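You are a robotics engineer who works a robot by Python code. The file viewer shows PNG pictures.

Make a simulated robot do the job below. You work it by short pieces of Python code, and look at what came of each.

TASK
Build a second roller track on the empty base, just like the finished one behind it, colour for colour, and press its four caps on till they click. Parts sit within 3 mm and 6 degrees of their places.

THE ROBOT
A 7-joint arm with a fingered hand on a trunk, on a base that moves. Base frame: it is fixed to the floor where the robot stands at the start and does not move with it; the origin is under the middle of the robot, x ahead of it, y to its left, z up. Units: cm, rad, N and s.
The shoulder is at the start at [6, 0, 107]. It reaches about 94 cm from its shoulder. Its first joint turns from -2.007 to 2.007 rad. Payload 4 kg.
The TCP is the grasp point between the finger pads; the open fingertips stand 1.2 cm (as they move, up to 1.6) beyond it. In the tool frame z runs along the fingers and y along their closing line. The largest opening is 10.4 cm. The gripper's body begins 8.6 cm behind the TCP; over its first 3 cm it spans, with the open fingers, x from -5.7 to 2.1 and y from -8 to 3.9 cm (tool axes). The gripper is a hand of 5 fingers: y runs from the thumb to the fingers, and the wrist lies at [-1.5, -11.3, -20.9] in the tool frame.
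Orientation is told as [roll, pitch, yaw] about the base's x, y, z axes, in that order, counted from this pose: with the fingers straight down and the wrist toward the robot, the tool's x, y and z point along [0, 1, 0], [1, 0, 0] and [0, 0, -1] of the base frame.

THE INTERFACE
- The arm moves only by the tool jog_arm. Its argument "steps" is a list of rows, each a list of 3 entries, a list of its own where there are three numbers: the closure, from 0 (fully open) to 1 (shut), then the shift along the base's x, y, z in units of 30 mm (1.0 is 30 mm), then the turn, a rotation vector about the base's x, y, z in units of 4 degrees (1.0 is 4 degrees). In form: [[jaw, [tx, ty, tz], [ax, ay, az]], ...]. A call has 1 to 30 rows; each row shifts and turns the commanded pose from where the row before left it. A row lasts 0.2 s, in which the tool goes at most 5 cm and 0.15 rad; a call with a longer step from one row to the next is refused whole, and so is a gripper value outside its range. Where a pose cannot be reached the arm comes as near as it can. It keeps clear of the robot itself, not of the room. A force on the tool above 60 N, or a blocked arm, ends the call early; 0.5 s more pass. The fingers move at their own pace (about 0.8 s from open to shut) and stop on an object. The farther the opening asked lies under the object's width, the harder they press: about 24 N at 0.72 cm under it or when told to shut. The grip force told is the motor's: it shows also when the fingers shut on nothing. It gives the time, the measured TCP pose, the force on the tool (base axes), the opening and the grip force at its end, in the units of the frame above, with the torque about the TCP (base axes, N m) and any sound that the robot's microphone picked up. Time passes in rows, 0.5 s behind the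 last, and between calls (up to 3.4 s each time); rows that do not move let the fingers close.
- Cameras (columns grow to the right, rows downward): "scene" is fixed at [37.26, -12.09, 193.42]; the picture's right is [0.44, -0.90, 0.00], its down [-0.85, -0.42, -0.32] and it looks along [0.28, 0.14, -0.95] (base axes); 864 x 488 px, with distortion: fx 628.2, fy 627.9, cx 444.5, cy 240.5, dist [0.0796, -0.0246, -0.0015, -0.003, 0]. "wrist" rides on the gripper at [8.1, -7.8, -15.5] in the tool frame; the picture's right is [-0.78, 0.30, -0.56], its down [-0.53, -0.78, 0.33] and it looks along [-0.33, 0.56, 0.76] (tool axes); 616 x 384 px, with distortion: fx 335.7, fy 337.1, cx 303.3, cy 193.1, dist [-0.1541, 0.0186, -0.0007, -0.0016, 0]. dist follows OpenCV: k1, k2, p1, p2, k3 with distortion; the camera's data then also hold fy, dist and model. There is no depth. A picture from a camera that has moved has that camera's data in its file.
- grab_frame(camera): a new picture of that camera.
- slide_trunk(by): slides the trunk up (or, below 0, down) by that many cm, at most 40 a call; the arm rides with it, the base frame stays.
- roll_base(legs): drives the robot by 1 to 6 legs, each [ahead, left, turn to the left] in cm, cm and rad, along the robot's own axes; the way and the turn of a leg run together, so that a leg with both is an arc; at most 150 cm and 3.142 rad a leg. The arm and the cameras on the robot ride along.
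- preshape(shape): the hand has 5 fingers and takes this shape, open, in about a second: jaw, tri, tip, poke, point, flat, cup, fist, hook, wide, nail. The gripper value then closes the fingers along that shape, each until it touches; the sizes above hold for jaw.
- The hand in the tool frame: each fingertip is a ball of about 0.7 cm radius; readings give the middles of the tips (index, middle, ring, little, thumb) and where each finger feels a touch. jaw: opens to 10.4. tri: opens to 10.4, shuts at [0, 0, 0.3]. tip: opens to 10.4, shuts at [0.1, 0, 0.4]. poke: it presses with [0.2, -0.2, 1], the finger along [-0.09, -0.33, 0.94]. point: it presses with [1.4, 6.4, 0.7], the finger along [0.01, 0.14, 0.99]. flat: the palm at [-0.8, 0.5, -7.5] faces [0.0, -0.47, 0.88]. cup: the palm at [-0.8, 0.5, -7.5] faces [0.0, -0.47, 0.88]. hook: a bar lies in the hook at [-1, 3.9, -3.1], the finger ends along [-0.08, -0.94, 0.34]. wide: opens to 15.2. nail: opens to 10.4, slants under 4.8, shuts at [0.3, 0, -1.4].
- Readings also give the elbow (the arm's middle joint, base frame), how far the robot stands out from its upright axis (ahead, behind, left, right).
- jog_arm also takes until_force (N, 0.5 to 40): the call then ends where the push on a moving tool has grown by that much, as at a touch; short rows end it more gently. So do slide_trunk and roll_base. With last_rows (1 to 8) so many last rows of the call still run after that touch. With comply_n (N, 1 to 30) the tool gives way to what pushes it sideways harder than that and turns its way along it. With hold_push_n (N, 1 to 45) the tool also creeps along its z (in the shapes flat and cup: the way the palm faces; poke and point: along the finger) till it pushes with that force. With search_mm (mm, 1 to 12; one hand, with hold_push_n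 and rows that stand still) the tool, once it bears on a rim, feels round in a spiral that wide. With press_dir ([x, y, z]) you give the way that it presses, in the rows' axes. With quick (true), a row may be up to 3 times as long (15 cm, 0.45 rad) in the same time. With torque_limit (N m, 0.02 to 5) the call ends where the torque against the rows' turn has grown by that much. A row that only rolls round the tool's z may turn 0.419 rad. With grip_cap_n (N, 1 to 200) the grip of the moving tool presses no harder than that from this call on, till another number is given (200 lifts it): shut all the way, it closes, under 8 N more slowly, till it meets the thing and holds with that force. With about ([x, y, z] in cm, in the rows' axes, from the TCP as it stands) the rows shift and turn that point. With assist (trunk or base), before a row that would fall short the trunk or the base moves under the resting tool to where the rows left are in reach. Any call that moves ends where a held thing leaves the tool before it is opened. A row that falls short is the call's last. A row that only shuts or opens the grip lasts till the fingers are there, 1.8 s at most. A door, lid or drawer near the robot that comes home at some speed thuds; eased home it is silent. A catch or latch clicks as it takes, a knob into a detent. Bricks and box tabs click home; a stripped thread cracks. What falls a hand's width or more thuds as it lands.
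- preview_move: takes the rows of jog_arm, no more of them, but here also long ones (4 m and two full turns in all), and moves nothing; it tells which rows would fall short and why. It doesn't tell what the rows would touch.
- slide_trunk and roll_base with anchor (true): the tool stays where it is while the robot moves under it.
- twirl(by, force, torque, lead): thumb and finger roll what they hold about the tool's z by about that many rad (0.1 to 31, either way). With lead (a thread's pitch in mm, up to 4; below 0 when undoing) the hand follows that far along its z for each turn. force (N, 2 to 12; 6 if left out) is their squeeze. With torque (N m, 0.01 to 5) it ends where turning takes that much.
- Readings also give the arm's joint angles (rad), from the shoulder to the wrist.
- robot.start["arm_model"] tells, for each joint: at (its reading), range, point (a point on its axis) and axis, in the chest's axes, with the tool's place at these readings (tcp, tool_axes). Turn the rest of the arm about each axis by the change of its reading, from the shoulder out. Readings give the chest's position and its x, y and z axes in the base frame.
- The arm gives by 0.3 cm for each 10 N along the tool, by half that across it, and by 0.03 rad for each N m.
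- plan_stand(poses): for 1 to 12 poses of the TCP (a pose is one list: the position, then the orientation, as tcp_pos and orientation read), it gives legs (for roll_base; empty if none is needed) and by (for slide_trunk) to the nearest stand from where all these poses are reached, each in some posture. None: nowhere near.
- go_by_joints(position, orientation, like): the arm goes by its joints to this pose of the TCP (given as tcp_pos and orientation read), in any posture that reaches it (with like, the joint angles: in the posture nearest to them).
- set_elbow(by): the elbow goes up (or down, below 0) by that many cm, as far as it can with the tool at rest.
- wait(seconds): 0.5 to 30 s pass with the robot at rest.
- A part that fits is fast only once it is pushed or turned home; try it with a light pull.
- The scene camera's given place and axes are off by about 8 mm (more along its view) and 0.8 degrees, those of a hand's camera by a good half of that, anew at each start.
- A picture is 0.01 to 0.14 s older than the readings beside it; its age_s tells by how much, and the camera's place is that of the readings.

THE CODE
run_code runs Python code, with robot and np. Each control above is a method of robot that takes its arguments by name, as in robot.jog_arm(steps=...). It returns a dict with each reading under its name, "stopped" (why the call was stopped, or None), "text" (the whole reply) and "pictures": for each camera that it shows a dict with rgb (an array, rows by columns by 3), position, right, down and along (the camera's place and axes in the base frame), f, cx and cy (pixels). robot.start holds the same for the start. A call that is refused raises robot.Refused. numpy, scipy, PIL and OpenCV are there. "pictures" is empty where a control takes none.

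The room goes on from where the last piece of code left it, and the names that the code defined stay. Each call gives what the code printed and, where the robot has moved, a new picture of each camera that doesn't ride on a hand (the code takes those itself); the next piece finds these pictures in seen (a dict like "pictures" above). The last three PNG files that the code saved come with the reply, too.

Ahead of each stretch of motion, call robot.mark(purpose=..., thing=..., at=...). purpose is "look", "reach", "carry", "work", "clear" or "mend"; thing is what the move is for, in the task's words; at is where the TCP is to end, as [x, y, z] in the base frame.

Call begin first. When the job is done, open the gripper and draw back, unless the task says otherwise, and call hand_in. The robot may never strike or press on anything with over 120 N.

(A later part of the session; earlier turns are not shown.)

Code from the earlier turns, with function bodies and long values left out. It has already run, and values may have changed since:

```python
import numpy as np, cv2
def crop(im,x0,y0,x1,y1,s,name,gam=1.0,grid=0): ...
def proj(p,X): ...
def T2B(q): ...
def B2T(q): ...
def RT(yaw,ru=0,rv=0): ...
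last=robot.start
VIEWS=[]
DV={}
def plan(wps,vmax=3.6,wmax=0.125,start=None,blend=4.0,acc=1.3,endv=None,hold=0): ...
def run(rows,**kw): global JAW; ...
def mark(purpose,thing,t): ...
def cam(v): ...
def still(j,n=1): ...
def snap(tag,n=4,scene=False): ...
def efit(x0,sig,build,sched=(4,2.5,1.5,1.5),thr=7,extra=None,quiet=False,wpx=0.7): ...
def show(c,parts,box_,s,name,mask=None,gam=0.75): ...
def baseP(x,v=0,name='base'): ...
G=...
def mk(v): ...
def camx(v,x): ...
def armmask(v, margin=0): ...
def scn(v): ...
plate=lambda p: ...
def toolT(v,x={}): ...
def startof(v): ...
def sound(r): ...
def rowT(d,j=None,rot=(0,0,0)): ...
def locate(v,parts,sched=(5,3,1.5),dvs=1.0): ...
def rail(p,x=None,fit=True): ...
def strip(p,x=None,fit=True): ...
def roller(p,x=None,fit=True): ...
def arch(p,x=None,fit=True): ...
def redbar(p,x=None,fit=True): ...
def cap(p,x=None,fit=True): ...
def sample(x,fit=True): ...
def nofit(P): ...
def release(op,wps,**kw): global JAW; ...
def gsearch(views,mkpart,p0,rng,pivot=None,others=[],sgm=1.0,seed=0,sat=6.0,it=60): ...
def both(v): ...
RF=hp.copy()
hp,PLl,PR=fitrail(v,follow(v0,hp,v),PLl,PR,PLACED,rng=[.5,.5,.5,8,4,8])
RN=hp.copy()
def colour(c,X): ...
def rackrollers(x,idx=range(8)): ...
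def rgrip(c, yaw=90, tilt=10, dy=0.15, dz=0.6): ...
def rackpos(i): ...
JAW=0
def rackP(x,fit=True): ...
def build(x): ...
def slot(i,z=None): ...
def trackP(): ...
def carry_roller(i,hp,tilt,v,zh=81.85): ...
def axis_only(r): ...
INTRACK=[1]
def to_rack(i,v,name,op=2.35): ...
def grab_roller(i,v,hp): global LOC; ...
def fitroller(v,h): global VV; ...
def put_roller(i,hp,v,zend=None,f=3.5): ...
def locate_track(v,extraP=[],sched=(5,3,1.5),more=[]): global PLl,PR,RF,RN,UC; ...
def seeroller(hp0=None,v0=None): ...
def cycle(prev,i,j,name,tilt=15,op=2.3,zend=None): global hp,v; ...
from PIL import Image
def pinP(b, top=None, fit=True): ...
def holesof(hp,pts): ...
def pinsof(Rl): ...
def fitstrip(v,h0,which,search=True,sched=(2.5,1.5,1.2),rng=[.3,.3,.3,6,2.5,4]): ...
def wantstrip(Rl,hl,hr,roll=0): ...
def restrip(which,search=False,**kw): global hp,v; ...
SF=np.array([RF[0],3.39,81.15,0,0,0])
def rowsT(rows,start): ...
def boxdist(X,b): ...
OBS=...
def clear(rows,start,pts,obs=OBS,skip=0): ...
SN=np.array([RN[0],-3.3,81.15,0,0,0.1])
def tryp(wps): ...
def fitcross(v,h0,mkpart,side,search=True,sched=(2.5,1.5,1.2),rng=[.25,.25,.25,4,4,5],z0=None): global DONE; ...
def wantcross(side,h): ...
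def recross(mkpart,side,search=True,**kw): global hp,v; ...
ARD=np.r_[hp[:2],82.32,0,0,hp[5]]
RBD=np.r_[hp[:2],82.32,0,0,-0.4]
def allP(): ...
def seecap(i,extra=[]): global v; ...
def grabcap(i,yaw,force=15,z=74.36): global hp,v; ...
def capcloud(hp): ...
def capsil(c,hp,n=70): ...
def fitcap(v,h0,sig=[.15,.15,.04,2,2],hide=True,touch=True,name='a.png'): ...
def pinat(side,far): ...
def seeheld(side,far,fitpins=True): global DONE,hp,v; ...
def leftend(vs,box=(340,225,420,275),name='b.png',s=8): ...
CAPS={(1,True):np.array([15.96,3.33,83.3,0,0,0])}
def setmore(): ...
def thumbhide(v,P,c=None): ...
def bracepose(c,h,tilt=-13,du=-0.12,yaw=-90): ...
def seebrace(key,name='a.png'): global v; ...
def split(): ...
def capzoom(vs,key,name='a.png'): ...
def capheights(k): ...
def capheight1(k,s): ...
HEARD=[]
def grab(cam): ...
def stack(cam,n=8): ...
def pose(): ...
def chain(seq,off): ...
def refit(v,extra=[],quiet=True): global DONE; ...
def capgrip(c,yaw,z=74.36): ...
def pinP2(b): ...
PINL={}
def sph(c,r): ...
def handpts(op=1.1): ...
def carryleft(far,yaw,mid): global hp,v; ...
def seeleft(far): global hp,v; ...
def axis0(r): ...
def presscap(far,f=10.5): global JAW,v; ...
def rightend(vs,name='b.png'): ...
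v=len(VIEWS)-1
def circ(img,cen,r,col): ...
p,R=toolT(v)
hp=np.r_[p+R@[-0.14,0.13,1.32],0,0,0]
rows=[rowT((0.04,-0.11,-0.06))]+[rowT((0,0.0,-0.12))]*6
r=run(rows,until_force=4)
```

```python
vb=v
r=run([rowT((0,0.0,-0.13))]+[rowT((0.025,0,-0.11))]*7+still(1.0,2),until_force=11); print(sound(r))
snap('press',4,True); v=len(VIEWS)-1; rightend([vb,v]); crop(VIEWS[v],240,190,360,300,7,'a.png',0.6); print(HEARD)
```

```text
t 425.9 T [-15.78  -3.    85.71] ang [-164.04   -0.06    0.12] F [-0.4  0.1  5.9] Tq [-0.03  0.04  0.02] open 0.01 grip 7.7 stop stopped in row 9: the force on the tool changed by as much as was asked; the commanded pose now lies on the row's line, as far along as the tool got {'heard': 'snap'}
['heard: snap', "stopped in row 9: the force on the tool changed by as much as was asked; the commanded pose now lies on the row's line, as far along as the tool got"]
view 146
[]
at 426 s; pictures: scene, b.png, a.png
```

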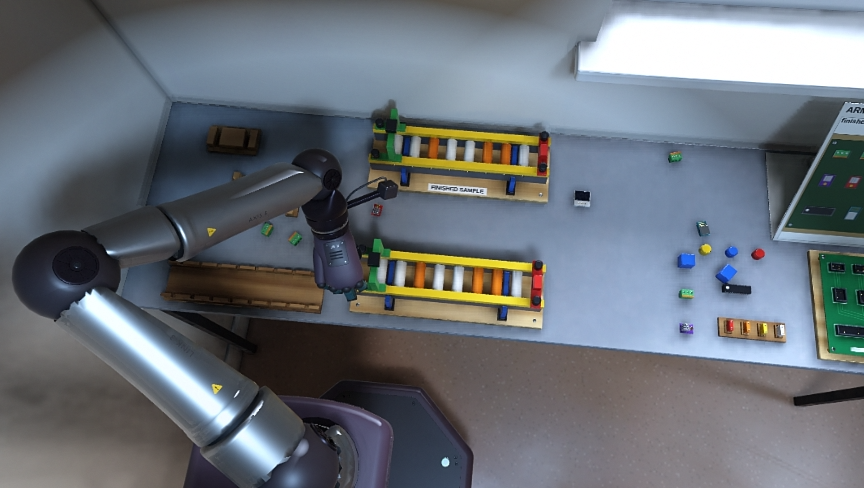

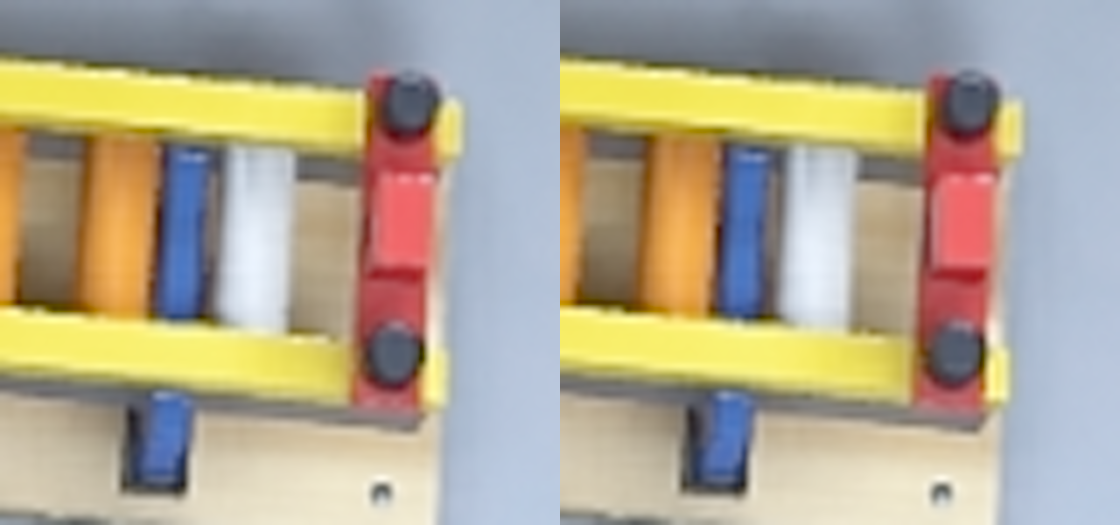

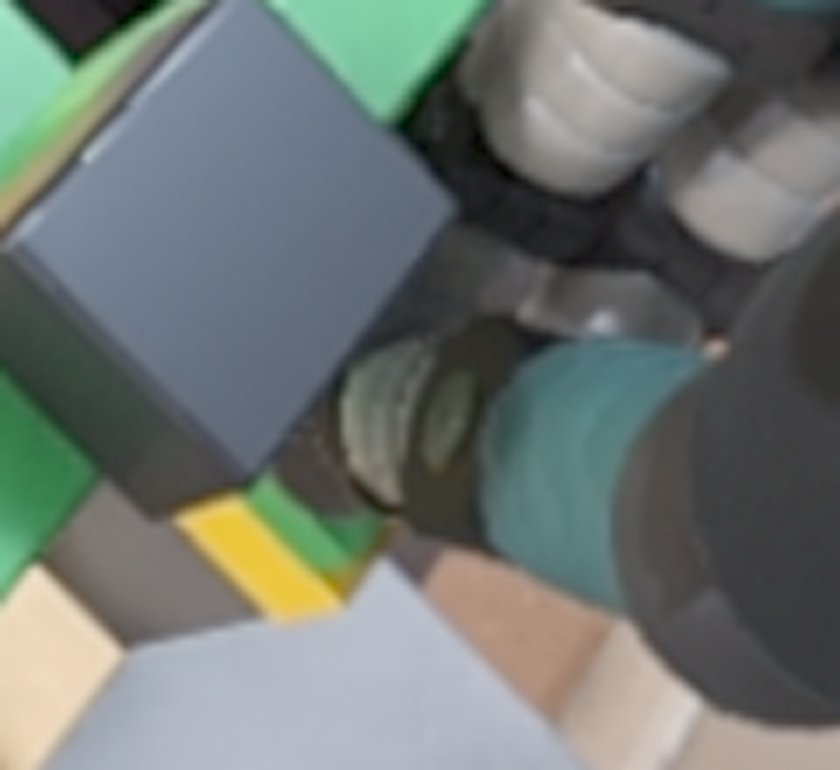

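```python
import inspect
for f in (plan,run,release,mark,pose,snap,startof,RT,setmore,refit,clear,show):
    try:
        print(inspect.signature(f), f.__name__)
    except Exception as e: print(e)
print(len(VIEWS), v)
print(pose())
print(CAPS)
print(OBS.keys())
```

```text
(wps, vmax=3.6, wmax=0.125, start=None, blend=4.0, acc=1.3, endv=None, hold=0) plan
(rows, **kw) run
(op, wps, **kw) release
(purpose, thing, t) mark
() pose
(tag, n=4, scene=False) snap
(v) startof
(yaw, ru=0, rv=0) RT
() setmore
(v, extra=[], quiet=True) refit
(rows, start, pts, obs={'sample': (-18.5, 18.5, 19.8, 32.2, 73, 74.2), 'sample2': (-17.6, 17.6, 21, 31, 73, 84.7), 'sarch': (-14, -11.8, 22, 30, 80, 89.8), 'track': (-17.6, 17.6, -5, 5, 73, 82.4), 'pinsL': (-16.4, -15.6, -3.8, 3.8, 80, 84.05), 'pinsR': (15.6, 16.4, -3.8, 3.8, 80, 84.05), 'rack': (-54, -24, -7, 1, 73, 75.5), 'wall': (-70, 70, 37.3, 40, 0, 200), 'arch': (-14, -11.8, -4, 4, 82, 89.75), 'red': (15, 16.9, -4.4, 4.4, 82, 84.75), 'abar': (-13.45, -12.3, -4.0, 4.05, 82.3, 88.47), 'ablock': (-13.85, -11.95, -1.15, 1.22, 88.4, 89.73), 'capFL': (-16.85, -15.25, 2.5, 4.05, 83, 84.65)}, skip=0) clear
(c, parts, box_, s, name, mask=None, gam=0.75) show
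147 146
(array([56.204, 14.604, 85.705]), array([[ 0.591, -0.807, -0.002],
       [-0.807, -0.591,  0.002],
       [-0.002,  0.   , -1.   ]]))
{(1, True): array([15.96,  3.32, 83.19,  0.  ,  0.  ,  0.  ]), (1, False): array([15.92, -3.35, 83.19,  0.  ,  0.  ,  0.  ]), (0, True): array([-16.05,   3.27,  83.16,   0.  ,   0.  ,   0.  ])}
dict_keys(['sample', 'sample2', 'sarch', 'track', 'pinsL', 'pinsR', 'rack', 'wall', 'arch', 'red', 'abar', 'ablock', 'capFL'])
at 426 s; pictures: none, as the robot has not moved
```

```python
DV[v]=DV[145].copy()
print(startof(v)); print(toolT(v)); print(JAW)
print(OBS)
```

```text
(array([56.125, 14.866, 85.554]), array([[ 0.594, -0.804,  0.001],
       [-0.804, -0.594, -0.   ],
       [ 0.001, -0.001, -1.   ]]))
(array([-16.057,  -2.981,  85.554]), array([[ 0.96 ,  0.279,  0.001],
       [ 0.279, -0.96 ,  0.001],
       [ 0.001, -0.001, -1.   ]]))
1.0
{'sample': (-18.5, 18.5, 19.8, 32.2, 73, 74.2), 'sample2': (-17.6, 17.6, 21, 31, 73, 84.7), 'sarch': (-14, -11.8, 22, 30, 80, 89.8), 'track': (-17.6, 17.6, -5, 5, 73, 82.4), 'pinsL': (-16.4, -15.6, -3.8, 3.8, 80, 84.05), 'pinsR': (15.6, 16.4, -3.8, 3.8, 80, 84.05), 'rack': (-54, -24, -7, 1, 73, 75.5), 'wall': (-70, 70, 37.3, 40, 0, 200), 'arch': (-14, -11.8, -4, 4, 82, 89.75), 'red': (15, 16.9, -4.4, 4.4, 82, 84.75), 'abar': (-13.45, -12.3, -4.0, 4.05, 82.3, 88.47), 'ablock': (-13.85, -11.95, -1.15, 1.22, 88.4, 89.73), 'capFL': (-16.85, -15.25, 2.5, 4.05, 83, 84.65)}
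at 426 s; pictures: none, as the robot has not moved
```

```python
CAPS[(0,False)]=np.array([-16.05,-3.28,83.16,0,0,0]); setmore()
st=startof(v)
wps=[((-16.5,-3.1,87.3),RT(-164),1.0,1.0),((-20.0,-4.0,92.0),RT(-155),0.9,3.0),((-28,-6,98),RT(-100),0.0)]
rows=plan(wps,start=st,vmax=3.0,wmax=0.125,acc=0.9)
print(len(rows)); print([round(r[0],2) for r in rows])
obs={k:OBS[k] for k in('abar','ablock','sarch','wall','rack')}
clear(rows,st,handpts(0.2),obs)
clear(rows,st,handpts(10),obs,skip=24)
print(robot.preview_move(steps=rows)['text'])
```

```text
14
[1.0, 0.99, 0.96, 0.87, 0.77, 0.66, 0.55, 0.43, 0.32, 0.21, 0.12, 0.06, 0.02, 0.0]
  abar     0.62 at row 0.2 [-16.1  -3.   85.7]
  ablock   1.60 at row 0.2 [-16.1  -3.   85.7]
  sarch    17.82 at row 0.2 [-16.1  -3.   85.7]
  wall     25.91 at row 0.2 [-16.1  -3.   85.7]
  rack     11.64 at row 0.2 [-16.1  -3.   85.7]
  abar     7.44 at row 6.2 [-22.4  -4.6  93.8]
  ablock   8.40 at row 6.2 [-22.4  -4.6  93.8]
  sarch    24.26 at row 6.2 [-22.4  -4.6  93.8]
  wall     29.16 at row 6.5 [-22.6  -4.7  94. ]
  rack     17.29 at row 6.2 [-22.4  -4.6  93.8]
every row is in reach
fingertips at the last pose, as now bent (base frame): [[50.2, 24.4, 97.5], [48.3, 24.2, 97.8], [46.7, 24.9, 104.1], [45.4, 24.8, 104.6], [49.1, 25.0, 97.7]]
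at 426 s; pictures: scene
```

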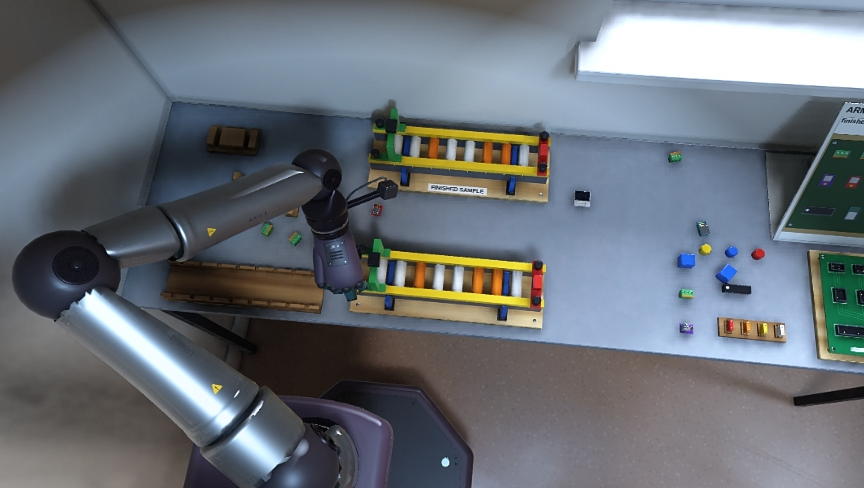

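```python
print({k:val for k,val in last.items() if k not in('pictures','text')})
print('elbow T',B2T(np.array(last['elbow'])) if 'elbow' in last else None)
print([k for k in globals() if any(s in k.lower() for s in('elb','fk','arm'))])
for w in VIEWS[-25:]:
    r=w['read']; 
    print(w['tag'], B2T(np.array(r['tcp_pos'])).round(1), B2T(np.array(r['elbow'])).round(1), np.round(r['joints'],2) if 'joints' in r else '')
```

```text
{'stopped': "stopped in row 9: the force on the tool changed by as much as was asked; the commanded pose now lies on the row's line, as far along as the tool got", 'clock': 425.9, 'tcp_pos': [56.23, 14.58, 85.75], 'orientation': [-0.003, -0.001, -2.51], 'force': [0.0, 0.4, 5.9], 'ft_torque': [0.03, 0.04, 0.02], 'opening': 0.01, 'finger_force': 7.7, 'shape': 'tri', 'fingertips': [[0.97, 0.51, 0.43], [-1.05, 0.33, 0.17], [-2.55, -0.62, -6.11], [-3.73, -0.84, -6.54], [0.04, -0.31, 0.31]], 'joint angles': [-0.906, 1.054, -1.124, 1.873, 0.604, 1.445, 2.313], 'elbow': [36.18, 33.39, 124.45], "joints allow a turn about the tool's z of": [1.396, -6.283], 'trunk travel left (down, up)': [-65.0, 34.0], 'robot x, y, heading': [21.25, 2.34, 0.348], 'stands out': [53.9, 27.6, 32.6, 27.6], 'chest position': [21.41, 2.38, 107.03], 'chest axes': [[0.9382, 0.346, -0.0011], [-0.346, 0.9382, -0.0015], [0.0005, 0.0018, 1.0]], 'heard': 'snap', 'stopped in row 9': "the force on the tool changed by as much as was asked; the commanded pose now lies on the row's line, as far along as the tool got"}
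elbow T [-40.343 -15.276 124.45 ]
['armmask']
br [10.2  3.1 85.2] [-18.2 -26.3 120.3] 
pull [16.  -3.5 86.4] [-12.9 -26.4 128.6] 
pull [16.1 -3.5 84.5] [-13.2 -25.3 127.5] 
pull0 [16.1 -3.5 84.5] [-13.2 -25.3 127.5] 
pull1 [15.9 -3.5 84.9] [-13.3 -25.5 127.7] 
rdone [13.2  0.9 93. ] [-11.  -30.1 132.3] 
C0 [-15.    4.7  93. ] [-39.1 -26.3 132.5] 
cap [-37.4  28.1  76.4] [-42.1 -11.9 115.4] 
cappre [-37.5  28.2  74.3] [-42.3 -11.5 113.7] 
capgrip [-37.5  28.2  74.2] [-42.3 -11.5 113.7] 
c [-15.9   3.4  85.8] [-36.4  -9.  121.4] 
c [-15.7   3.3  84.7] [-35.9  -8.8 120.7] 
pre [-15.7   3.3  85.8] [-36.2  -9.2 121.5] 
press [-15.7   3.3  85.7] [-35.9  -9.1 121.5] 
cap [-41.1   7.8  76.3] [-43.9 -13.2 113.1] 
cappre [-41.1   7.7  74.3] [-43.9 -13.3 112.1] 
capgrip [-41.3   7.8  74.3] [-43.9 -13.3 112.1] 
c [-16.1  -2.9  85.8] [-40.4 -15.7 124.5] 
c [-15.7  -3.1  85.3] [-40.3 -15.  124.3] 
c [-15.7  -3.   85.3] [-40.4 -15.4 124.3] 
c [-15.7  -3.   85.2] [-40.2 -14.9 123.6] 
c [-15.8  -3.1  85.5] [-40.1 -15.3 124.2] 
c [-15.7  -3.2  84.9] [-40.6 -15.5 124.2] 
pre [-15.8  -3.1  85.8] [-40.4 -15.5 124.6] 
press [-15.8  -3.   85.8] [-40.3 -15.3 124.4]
at 426 s; pictures: none, as the robot has not moved
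```

```python
wps=[((-16.5,-3.1,87.3),RT(-164),1.0,1.0),((-19.5,-4.0,92.0),RT(-155),0.9,3.0),((-26,-6,99),RT(-100),0.0)]
rows=plan(wps,start=st,vmax=3.0,wmax=0.125,acc=0.9)
mark('clear','cap',(-26,-6,99))
r=run(rows); print(r['text'])
print(B2T(np.array(r['elbow'])))
w=snap('final',4,scene=True); v=len(VIEWS)-1
from PIL import Image
Image.fromarray(np.clip(w['rgb'],0,255).astype('uint8')).resize((1232,768),Image.LANCZOS).save('final_wrist.png')
```

```text
t 429.3 T [-25.7   -6.06  98.98] ang [-100.12   -0.35   -0.07] F [0.1 0.4 0. ] Tq [-0.04 -0.02  0.  ] open 10.37 grip 0.0 stop None {}
clock: 429.3
tcp_pos: [49.86, 22.86, 99.02]
orientation: [-0.005, -0.003, -1.394]
force: [0.4, 0.0, 0.0]
ft_torque: [-0.03, 0.03, 0.0]
opening: 10.37
finger_force: 0.0
shape: tri
fingertips: [[0.75, 5.95, 0.3], [-0.78, 5.85, 0.34], [-2.5, -0.83, -5.53], [-3.6, -0.83, -6.1], [-0.01, -5.99, 0.09]]
joint angles: [-1.712, 0.614, -1.379, 2.012, 0.031, 1.321, 2.007]
elbow: [17.44, 21.96, 135.7]
joints allow a turn about the tool's z of: [1.92, -0.175]
trunk travel left (down, up): [-65.0, 34.0]
robot x, y, heading: [21.25, 2.34, 0.348]
stands out: [39.7, 27.6, 27.8, 27.6]
chest position: [21.38, 2.37, 107.11]
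chest axes: [[0.9382, 0.3461, -0.0005], [-0.3461, 0.9382, -0.0016], [-0.0001, 0.0017, 1.0]]
[-36.111 -36.815 135.7  ]
view 147
at 429 s; pictures: scene, final_wrist.png
```

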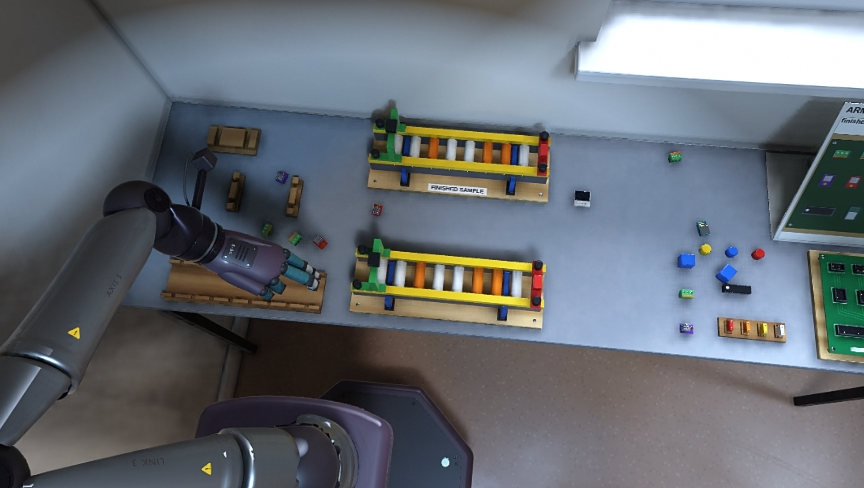

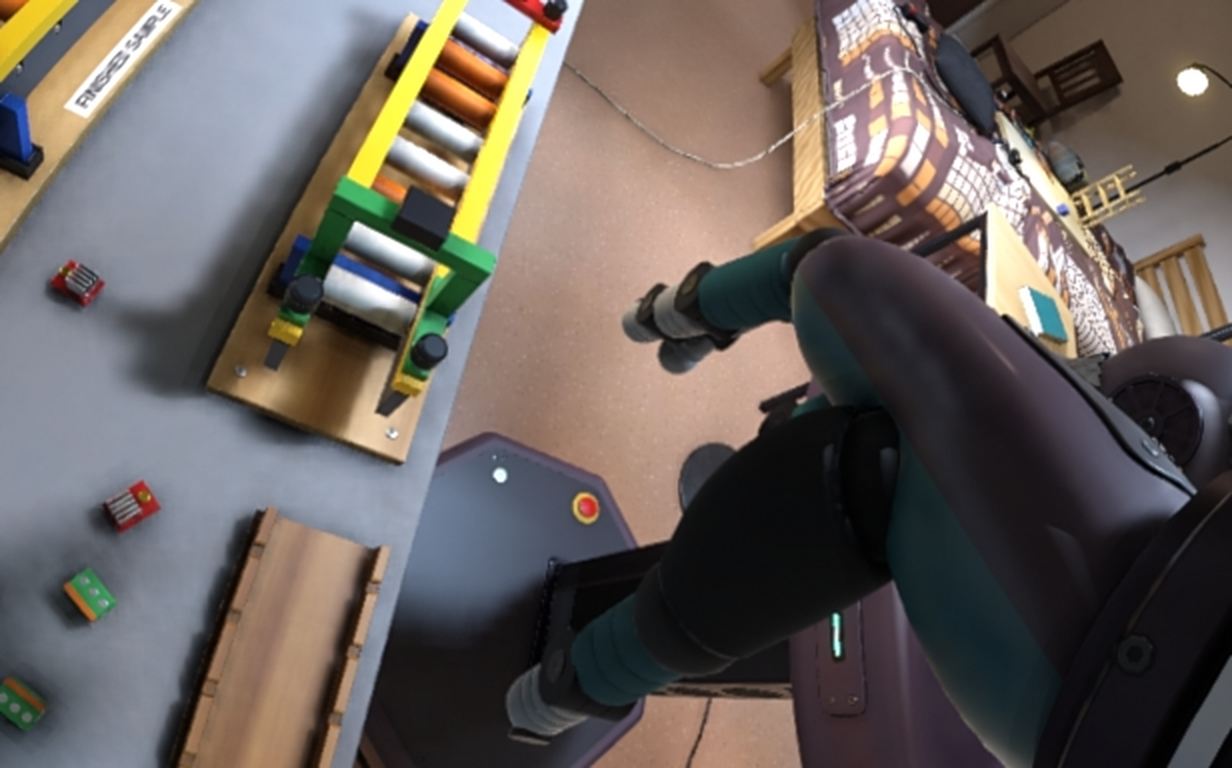

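```python
locate(v,allP()+sample(G))
refit(v,quiet=False)
np.set_printoptions(precision=3,suppress=True)
for n in('PLl','PR','RF','RN','SF','SN','ARD','RBD'): print(n,globals()[n])
print(CAPS); print(G)
sc=stack('scene',10)
im=Image.fromarray(np.clip(sc['rgb'],0,255).astype('uint8')).crop((335,90,570,340)).resize((1175,1250),Image.LANCZOS); im.save('final_scene.png')
show(cam(v),allP(),(90,0,310,240),5,'final_overlay.png',mk(v))
```

```text
edges [(1082, 0.45)]
  dv [ 0.034 -0.016 -0.095  0.531  4.868 -2.285] tool [-25.875  -6.051  98.984]
edges [(871, 0.33), (1234, 0.3)]
   rf [-0.02   3.317 77.361  0.735  0.041 -0.096] +- [0.047 0.02  0.01  0.461 0.02  0.046]
   rn [-0.031 -3.303 77.364 -0.485  0.017 -0.147] +- [0.045 0.017 0.01  0.486 0.02  0.044]
   sf [ 0.11   3.333 81.141  0.188  0.    -0.159] +- [0.032 0.012 0.01  0.1   0.01  0.06 ]
   sn [ 0.092 -3.28  81.146 -0.139  0.    -0.018] +- [0.031 0.019 0.01  0.1   0.01  0.086]
   ar [-15.947   0.072  82.346   0.294   0.379   0.326] +- [0.019 0.016 0.018 0.151 0.167 0.199]
   rb [16.017 -0.028 82.321  0.013 -0.038 -0.387] +- [0.032 0.042 0.019 0.197 0.199 0.486]
PLl [-10.827   0.037  74.157   0.     -0.574  -0.029]
PR [10.828  0.08  74.157  0.    -0.224  0.334]
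RF [-0.02   3.317 77.361  0.735  0.041 -0.096]
RN [-0.031 -3.303 77.364 -0.485  0.017 -0.147]
SF [ 0.11   3.333 81.141  0.188  0.    -0.159]
SN [ 0.092 -3.28  81.146 -0.139  0.    -0.018]
ARD [-15.947   0.072  82.346   0.294   0.379   0.326]
RBD [16.017 -0.028 82.321  0.013 -0.038 -0.387]
{(1, True): array([15.96,  3.32, 83.19,  0.  ,  0.  ,  0.  ]), (1, False): array([15.92, -3.35, 83.19,  0.  ,  0.  ,  0.  ]), (0, True): array([-16.05,   3.27,  83.16,   0.  ,   0.  ,   0.  ]), (0, False): array([-16.05,  -3.28,  83.16,   0.  ,   0.  ,   0.  ])}
{'bL': 36.95747641605171, 'bW': 12.33312058405818, 'bT': 1.147988396841504, 'bu': 0.0, 'bv': 0.0, 'zb': 74.15716612491242, 'byaw': 0.0, 'sci': 1.4793347201538811, 'scj': 1.3284178120834336, 'scr': 0.3254255891890314, 'su': 10.80365461471459, 'si': 1.0296439886321727, 'sj': 10.144982513695238, 'sw': 0.34762012551381, 'sh': 1.1755190152701447, 'pt': 0.9146747483467076, 'pL': 9.984153059210858, 'pH': 5.460212453861857, 'nv': 3.298788539754526, 'nw': 0.9058940559020627, 'nd': 1.364295183938765, 'zt': 73.02667826316332, 'rL': 34.962301914371686, 'rT': 0.7847198138906363, 'rH': 3.7828457137520015, 'tw': 0.6161326216034593, 'td': 1.3253841262766584, 'bw': 1.0527428095407632, 'bd': 0.8828918815903396, 'pitch': 3.603032013940921, 'pu': 16.000928321199034, 'pr': 0.27961435950090385, 'ph': 6.595258186999935, 'yL': 34.9916650013927, 'yW': 1.405875504834946, 'yT': 1.1479839293460437, 'hr': 0.36656510392079683, 'sv': 25.998225533982076, 'suo': 0.0046228006039354475, 'rR': 0.9992903647914374, 'rl': 5.442470874011032, 'ar': 0.1967569137888794, 'al': 7.420217762133998, 'f0': -0.9949140762049291, 'f1': 4.9663193002006025, 'fw': 1.3597470809897372, 'ft': 0.8279688472430656, 'a0': 2.6420816571892365, 'a1': 3.7112911439094924, 'aH': 6.129424684305342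, 'aT': 1.181737716566112, 'kx': 1.8605680526107051, 'ky': 2.3281003211017453, 'kH': 7.393824211118214, 'k0': 3.158924638828602, 'bl': 8.693876937514851, 'bwid': 1.7108056599240464, 'bt': 0.8508442179997113, 'nx': 1.3608799780573428, 'ny': 2.3621416356486247, 'nH': 2.410982153449978, 'cR': 0.78, 'cH': 1.36, 'cgap': 0.054412424074635986, 'ku': -38.95915359314352, 'kv': -3.015508767600982, 'kz': 75.04136727411708, 'kp': 3.600105180928216, 'kf': 73.7, 'kw': 75.43344988744764, 'kb': 3.974660150978797, 'kl': 14.96049981254408, 'ki': 2.9982210589241687, 'ko': 3.593063152651409}
at 429 s; pictures: final_scene.png, final_overlay.png
```

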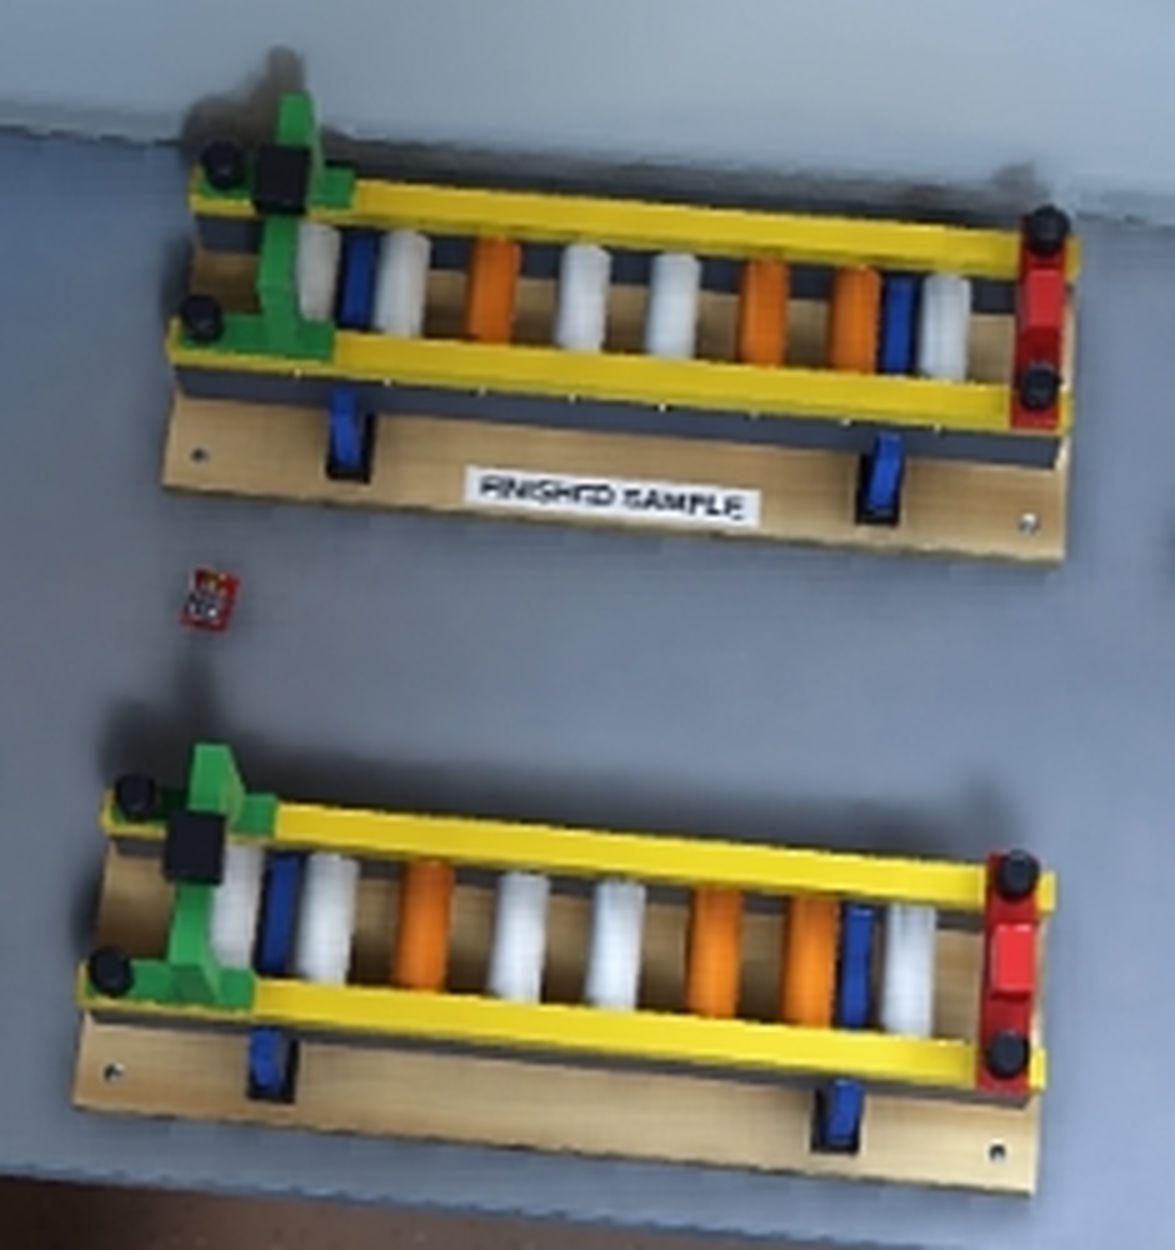

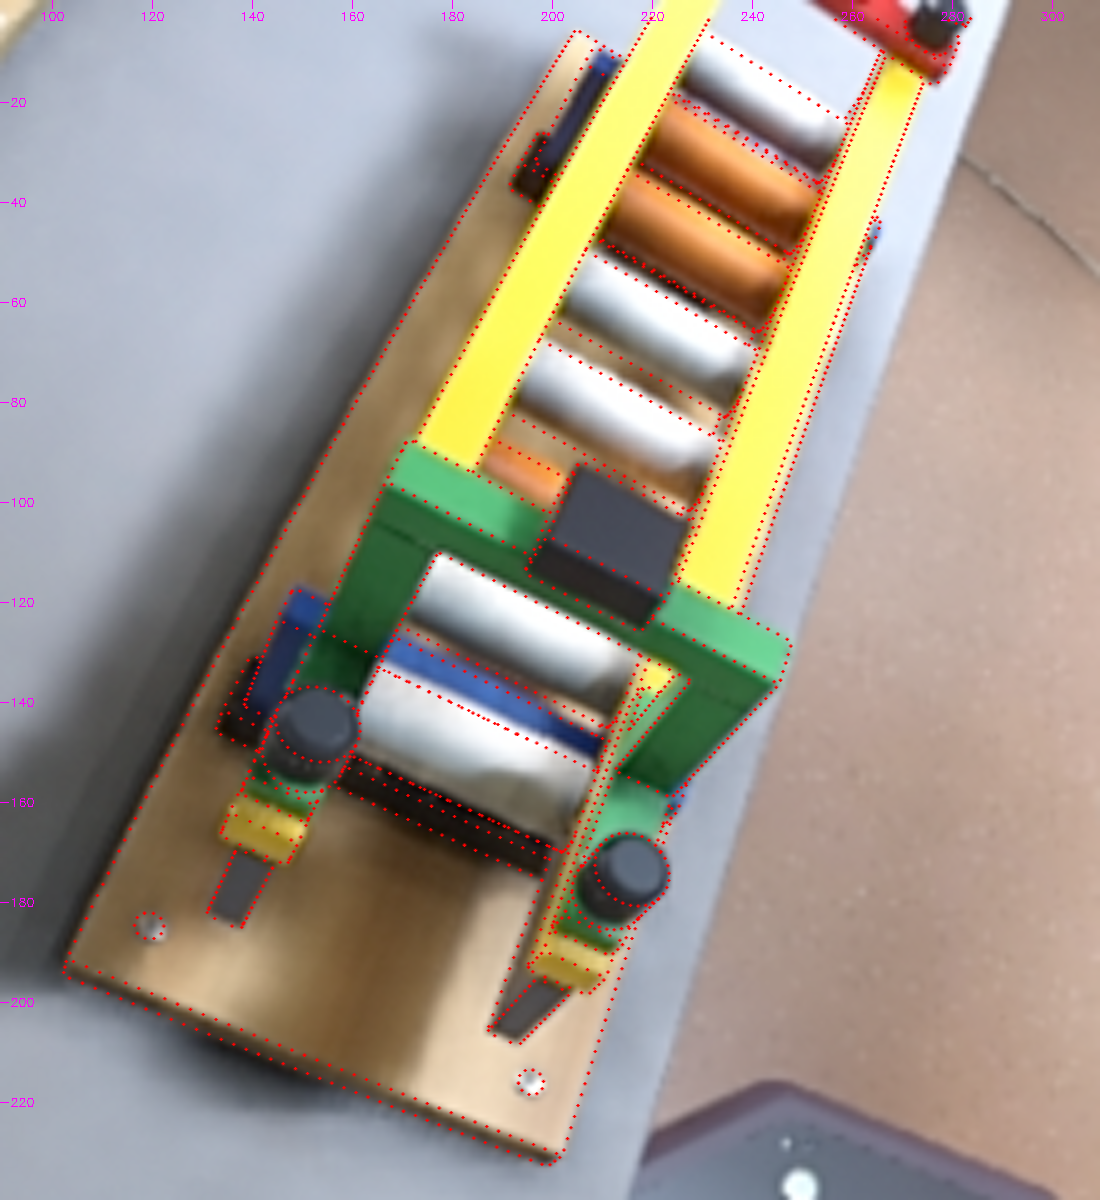

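```python
am=armmask(v); k='_dv%d'%v
stat=baseP(G)+[rail(RF),rail(RN),strip(SF),strip(SN),arch(ARD),redbar(RBD)]+sample(G)
x0={'pl':PLl.copy(),'pr':PR.copy(),k:DV[v].copy()}; sg={'pl':[.1,.1,.01,.01,1,1],'pr':[.1,.1,.01,.01,1,1],k:[.03,.03,.03,.0005,.0005,.0005]}
for i in INTRACK: x0['r%d'%i]=np.r_[slot(i),0,0,0]; sg['r%d'%i]=[.2,.2,.1,.5,.01,2]
for j,(kk,c) in enumerate(CAPS.items()): x0['c%d'%j]=c.copy(); sg['c%d'%j]=[.1,.1,.1,.5,.5,.01]
def build(x):
    P=stat+[plate(x['pl']),plate(x['pr'])]+[roller(x['r%d'%i]) for i in INTRACK]+[cap(x['c%d'%j]) for j in range(4)]
    return [(camx(v,x),P,mk(v)),(scn(v),P,am,0.7)]
x=efit(x0,sg,build,sched=(2.5,1.5),thr=6,quiet=False)
for i in sorted(INTRACK): print(i,(x['r%d'%i][:3]-slot(i)).round(2))
s0=robot.start['pictures']['scene']['rgb']
a=np.vstack([s0[60:400],np.clip(sc['rgb'],0,255).astype('uint8')[60:400]])
Image.fromarray(a).resize((1728,1360),Image.LANCZOS).save('before_after.png')
```

```text
edges [(1086, 0.28), (1358, 0.3)]
   pl [-10.761   0.002  74.157   0.      0.125  -0.201] +- [0.065 0.023 0.01  0.01  0.712 0.411]
   pr [10.875 -0.018 74.157  0.     0.197  0.59 ] +- [0.071 0.036 0.01  0.01  0.769 0.622]
   r1 [-8.964 -0.043 80.025 -0.037 -0.     0.658] +- [0.044 0.096 0.068 0.492 0.01  0.865]
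   r2 [-5.379  0.018 80.01   0.008  0.     0.172] +- [0.045 0.179 0.067 0.497 0.01  1.387]
   r3 [-1.762 -0.011 79.981  0.002 -0.    -0.125] +- [0.05  0.123 0.057 0.485 0.01  0.864]
   r4 [ 1.823 -0.076 80.022 -0.021  0.    -0.275] +- [0.051 0.123 0.055 0.483 0.01  0.94 ]
   r5 [ 5.427 -0.123 80.041  0.03   0.     0.147] +- [0.048 0.061 0.052 0.483 0.01  1.133]
   r0 [-12.572  -0.069  80.06   -0.058  -0.      0.134] +- [0.043 0.018 0.068 0.478 0.01  0.79 ]
   r6 [ 8.751  0.072 79.904 -0.008  0.    -0.268] +- [0.097 0.142 0.08  0.493 0.01  1.598]
   r7 [12.606  0.042 80.087  0.016  0.     0.181] +- [0.06  0.165 0.055 0.485 0.01  1.294]
   c0 [16.022  3.285 83.187  0.017  0.034  0.   ] +- [0.074 0.07  0.097 0.498 0.499 0.01 ]
   c1 [16.031 -3.385 83.193  0.012  0.038  0.   ] +- [0.066 0.05  0.06  0.497 0.497 0.01 ]
   c2 [-16.048   3.285  83.133   0.005  -0.002  -0.   ] +- [0.05  0.022 0.077 0.486 0.496 0.01 ]
   c3 [-15.998  -3.284  83.169   0.017  -0.046   0.   ] +- [0.044 0.026 0.072 0.489 0.495 0.01 ]
0 [ 0.18 -0.09  0.04]
1 [ 0.19 -0.07  0.  ]
2 [ 0.18 -0.01 -0.01]
3 [ 0.19 -0.03 -0.04]
4 [ 0.18 -0.1  -0.  ]
5 [ 0.18 -0.15  0.02]
6 [-0.1   0.05 -0.12]
7 [0.16 0.02 0.06]
at 429 s; pictures: before_after.png
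```

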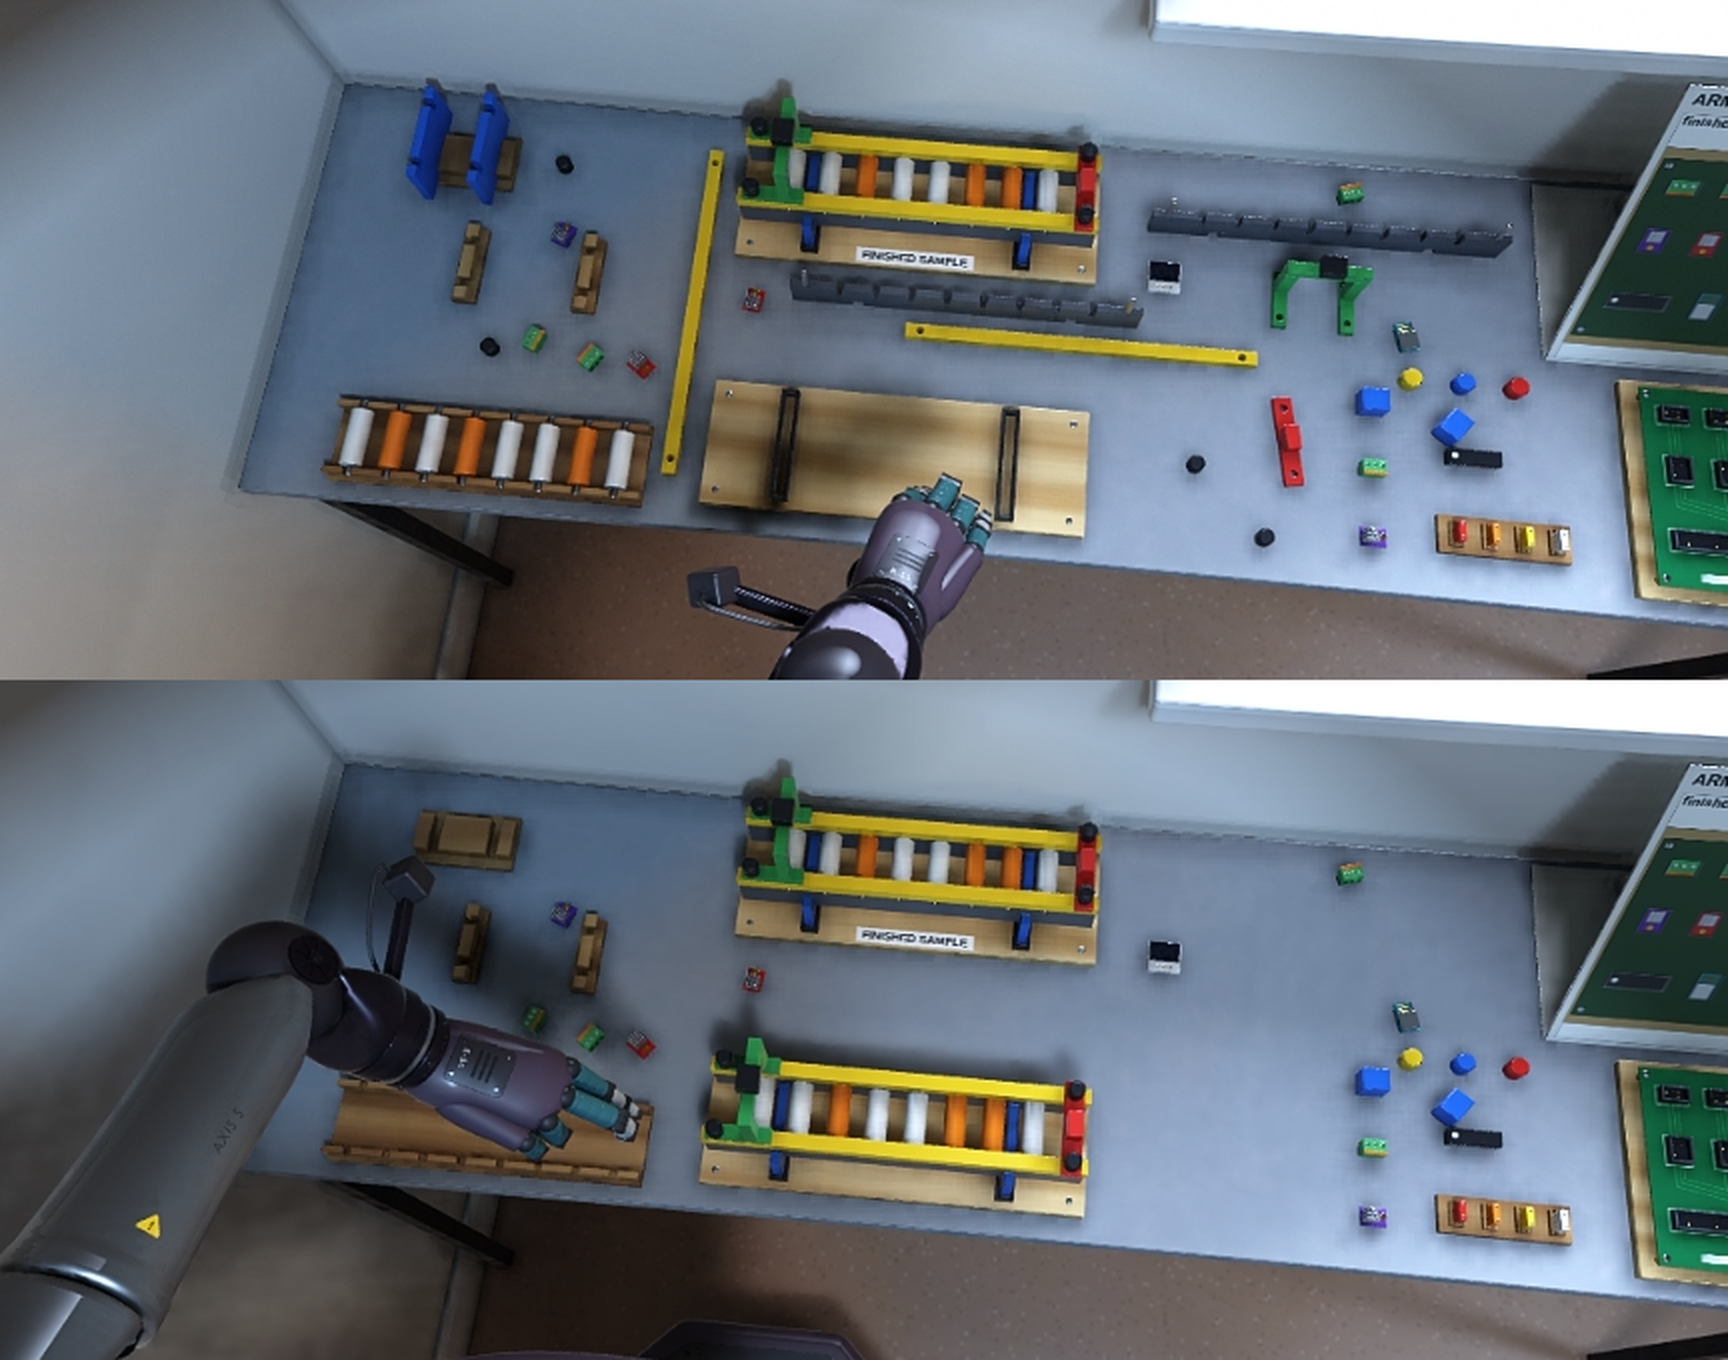

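```python
from scipy.ndimage import map_coordinates
c=scn(v); img=sc['rgb'].astype(float)
us=np.arange(-15,15,0.02)
def prof(v0):
    out=[]
    for vv in np.linspace(-1.2,0.8,11):
        P=T2B(np.c_[us,np.full_like(us,v0+vv),np.full_like(us,80.03)]); uv=proj(c,P)
        out.append(np.stack([map_coordinates(img[...,ch],[uv[:,1],uv[:,0]],order=3) for ch in range(3)],1))
    return np.mean(out,0)
for nm,v0 in(('built',0),('sample',26.6)):
    p=prof(v0); o=(p[:,0]-p[:,2])/(p.sum(1)+1)
    for i in(2,5,6):
        u0=(i-3.5)*G['pitch']; m=abs(us-u0)<1.6; th=0.75*o[m].max(); s=us[m][o[m]>th]
        print(nm,i,'nominal %.2f  edges %.2f %.2f  centre off %.2f'%(u0,s.min(),s.max(),(s.min()+s.max())/2-u0))
for i in INTRACK: x0['r%d'%i]=np.array([(i-3.5)*G['pitch'],0,80.03,0,0,0])
x=efit(x0,sg,build,sched=(1.5,1.0),thr=6,quiet=True)
for i in sorted(INTRACK): print(i,(x['r%d'%i][:3]-x0['r%d'%i][:3]).round(2))
P=stat+[plate(x['pl']),plate(x['pr'])]+[roller(np.array([(i-3.5)*G['pitch'],0,80.03,0,0,0])) for i in range(8)]
show(cam(v),P,(190,0,280,90),12,'r6.png',mk(v))
```

```text
built 2 nominal -5.40  edges -6.26 -4.36  centre off 0.09
built 5 nominal 5.40  edges 4.54 6.46  centre off 0.10
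built 6 nominal 9.01  edges 8.06 9.80  centre off -0.08
sample 2 nominal -5.40  edges -6.36 -4.50  centre off -0.03
sample 5 nominal 5.40  edges 4.48 6.32  centre off -0.00
sample 6 nominal 9.01  edges 8.06 9.78  centre off -0.09
0 [ 0.04 -0.07  0.02]
1 [ 0.05 -0.06 -0.01]
2 [ 0.03 -0.03 -0.02]
3 [ 0.02 -0.   -0.03]
4 [-0.    0.1   0.02]
5 [ 0.03 -0.04  0.  ]
6 [-0.02 -0.   -0.01]
7 [ 0.02 -0.02  0.05]
at 429 s; pictures: r6.png
```

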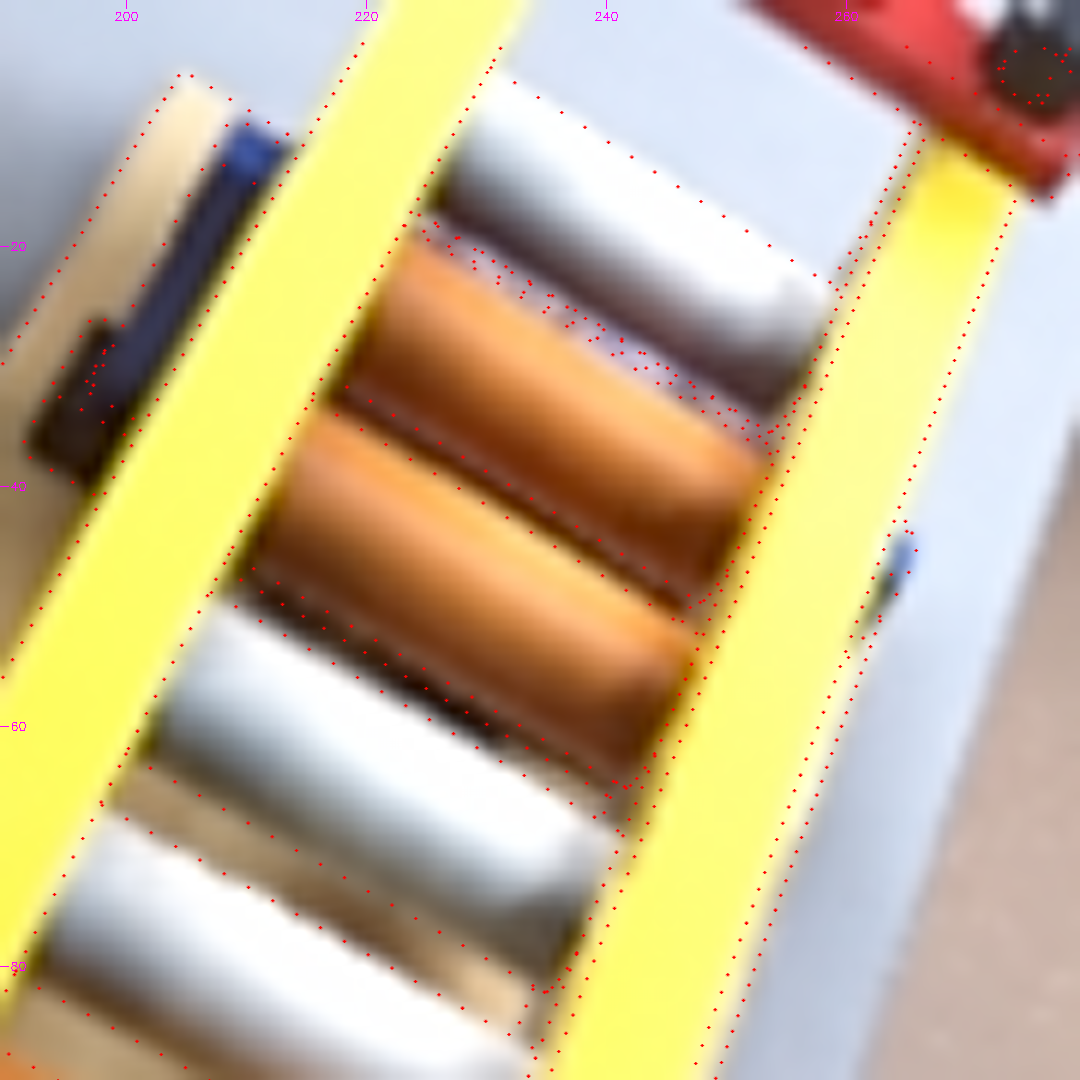

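Request:
hand_in()

```text
Handed in.
```

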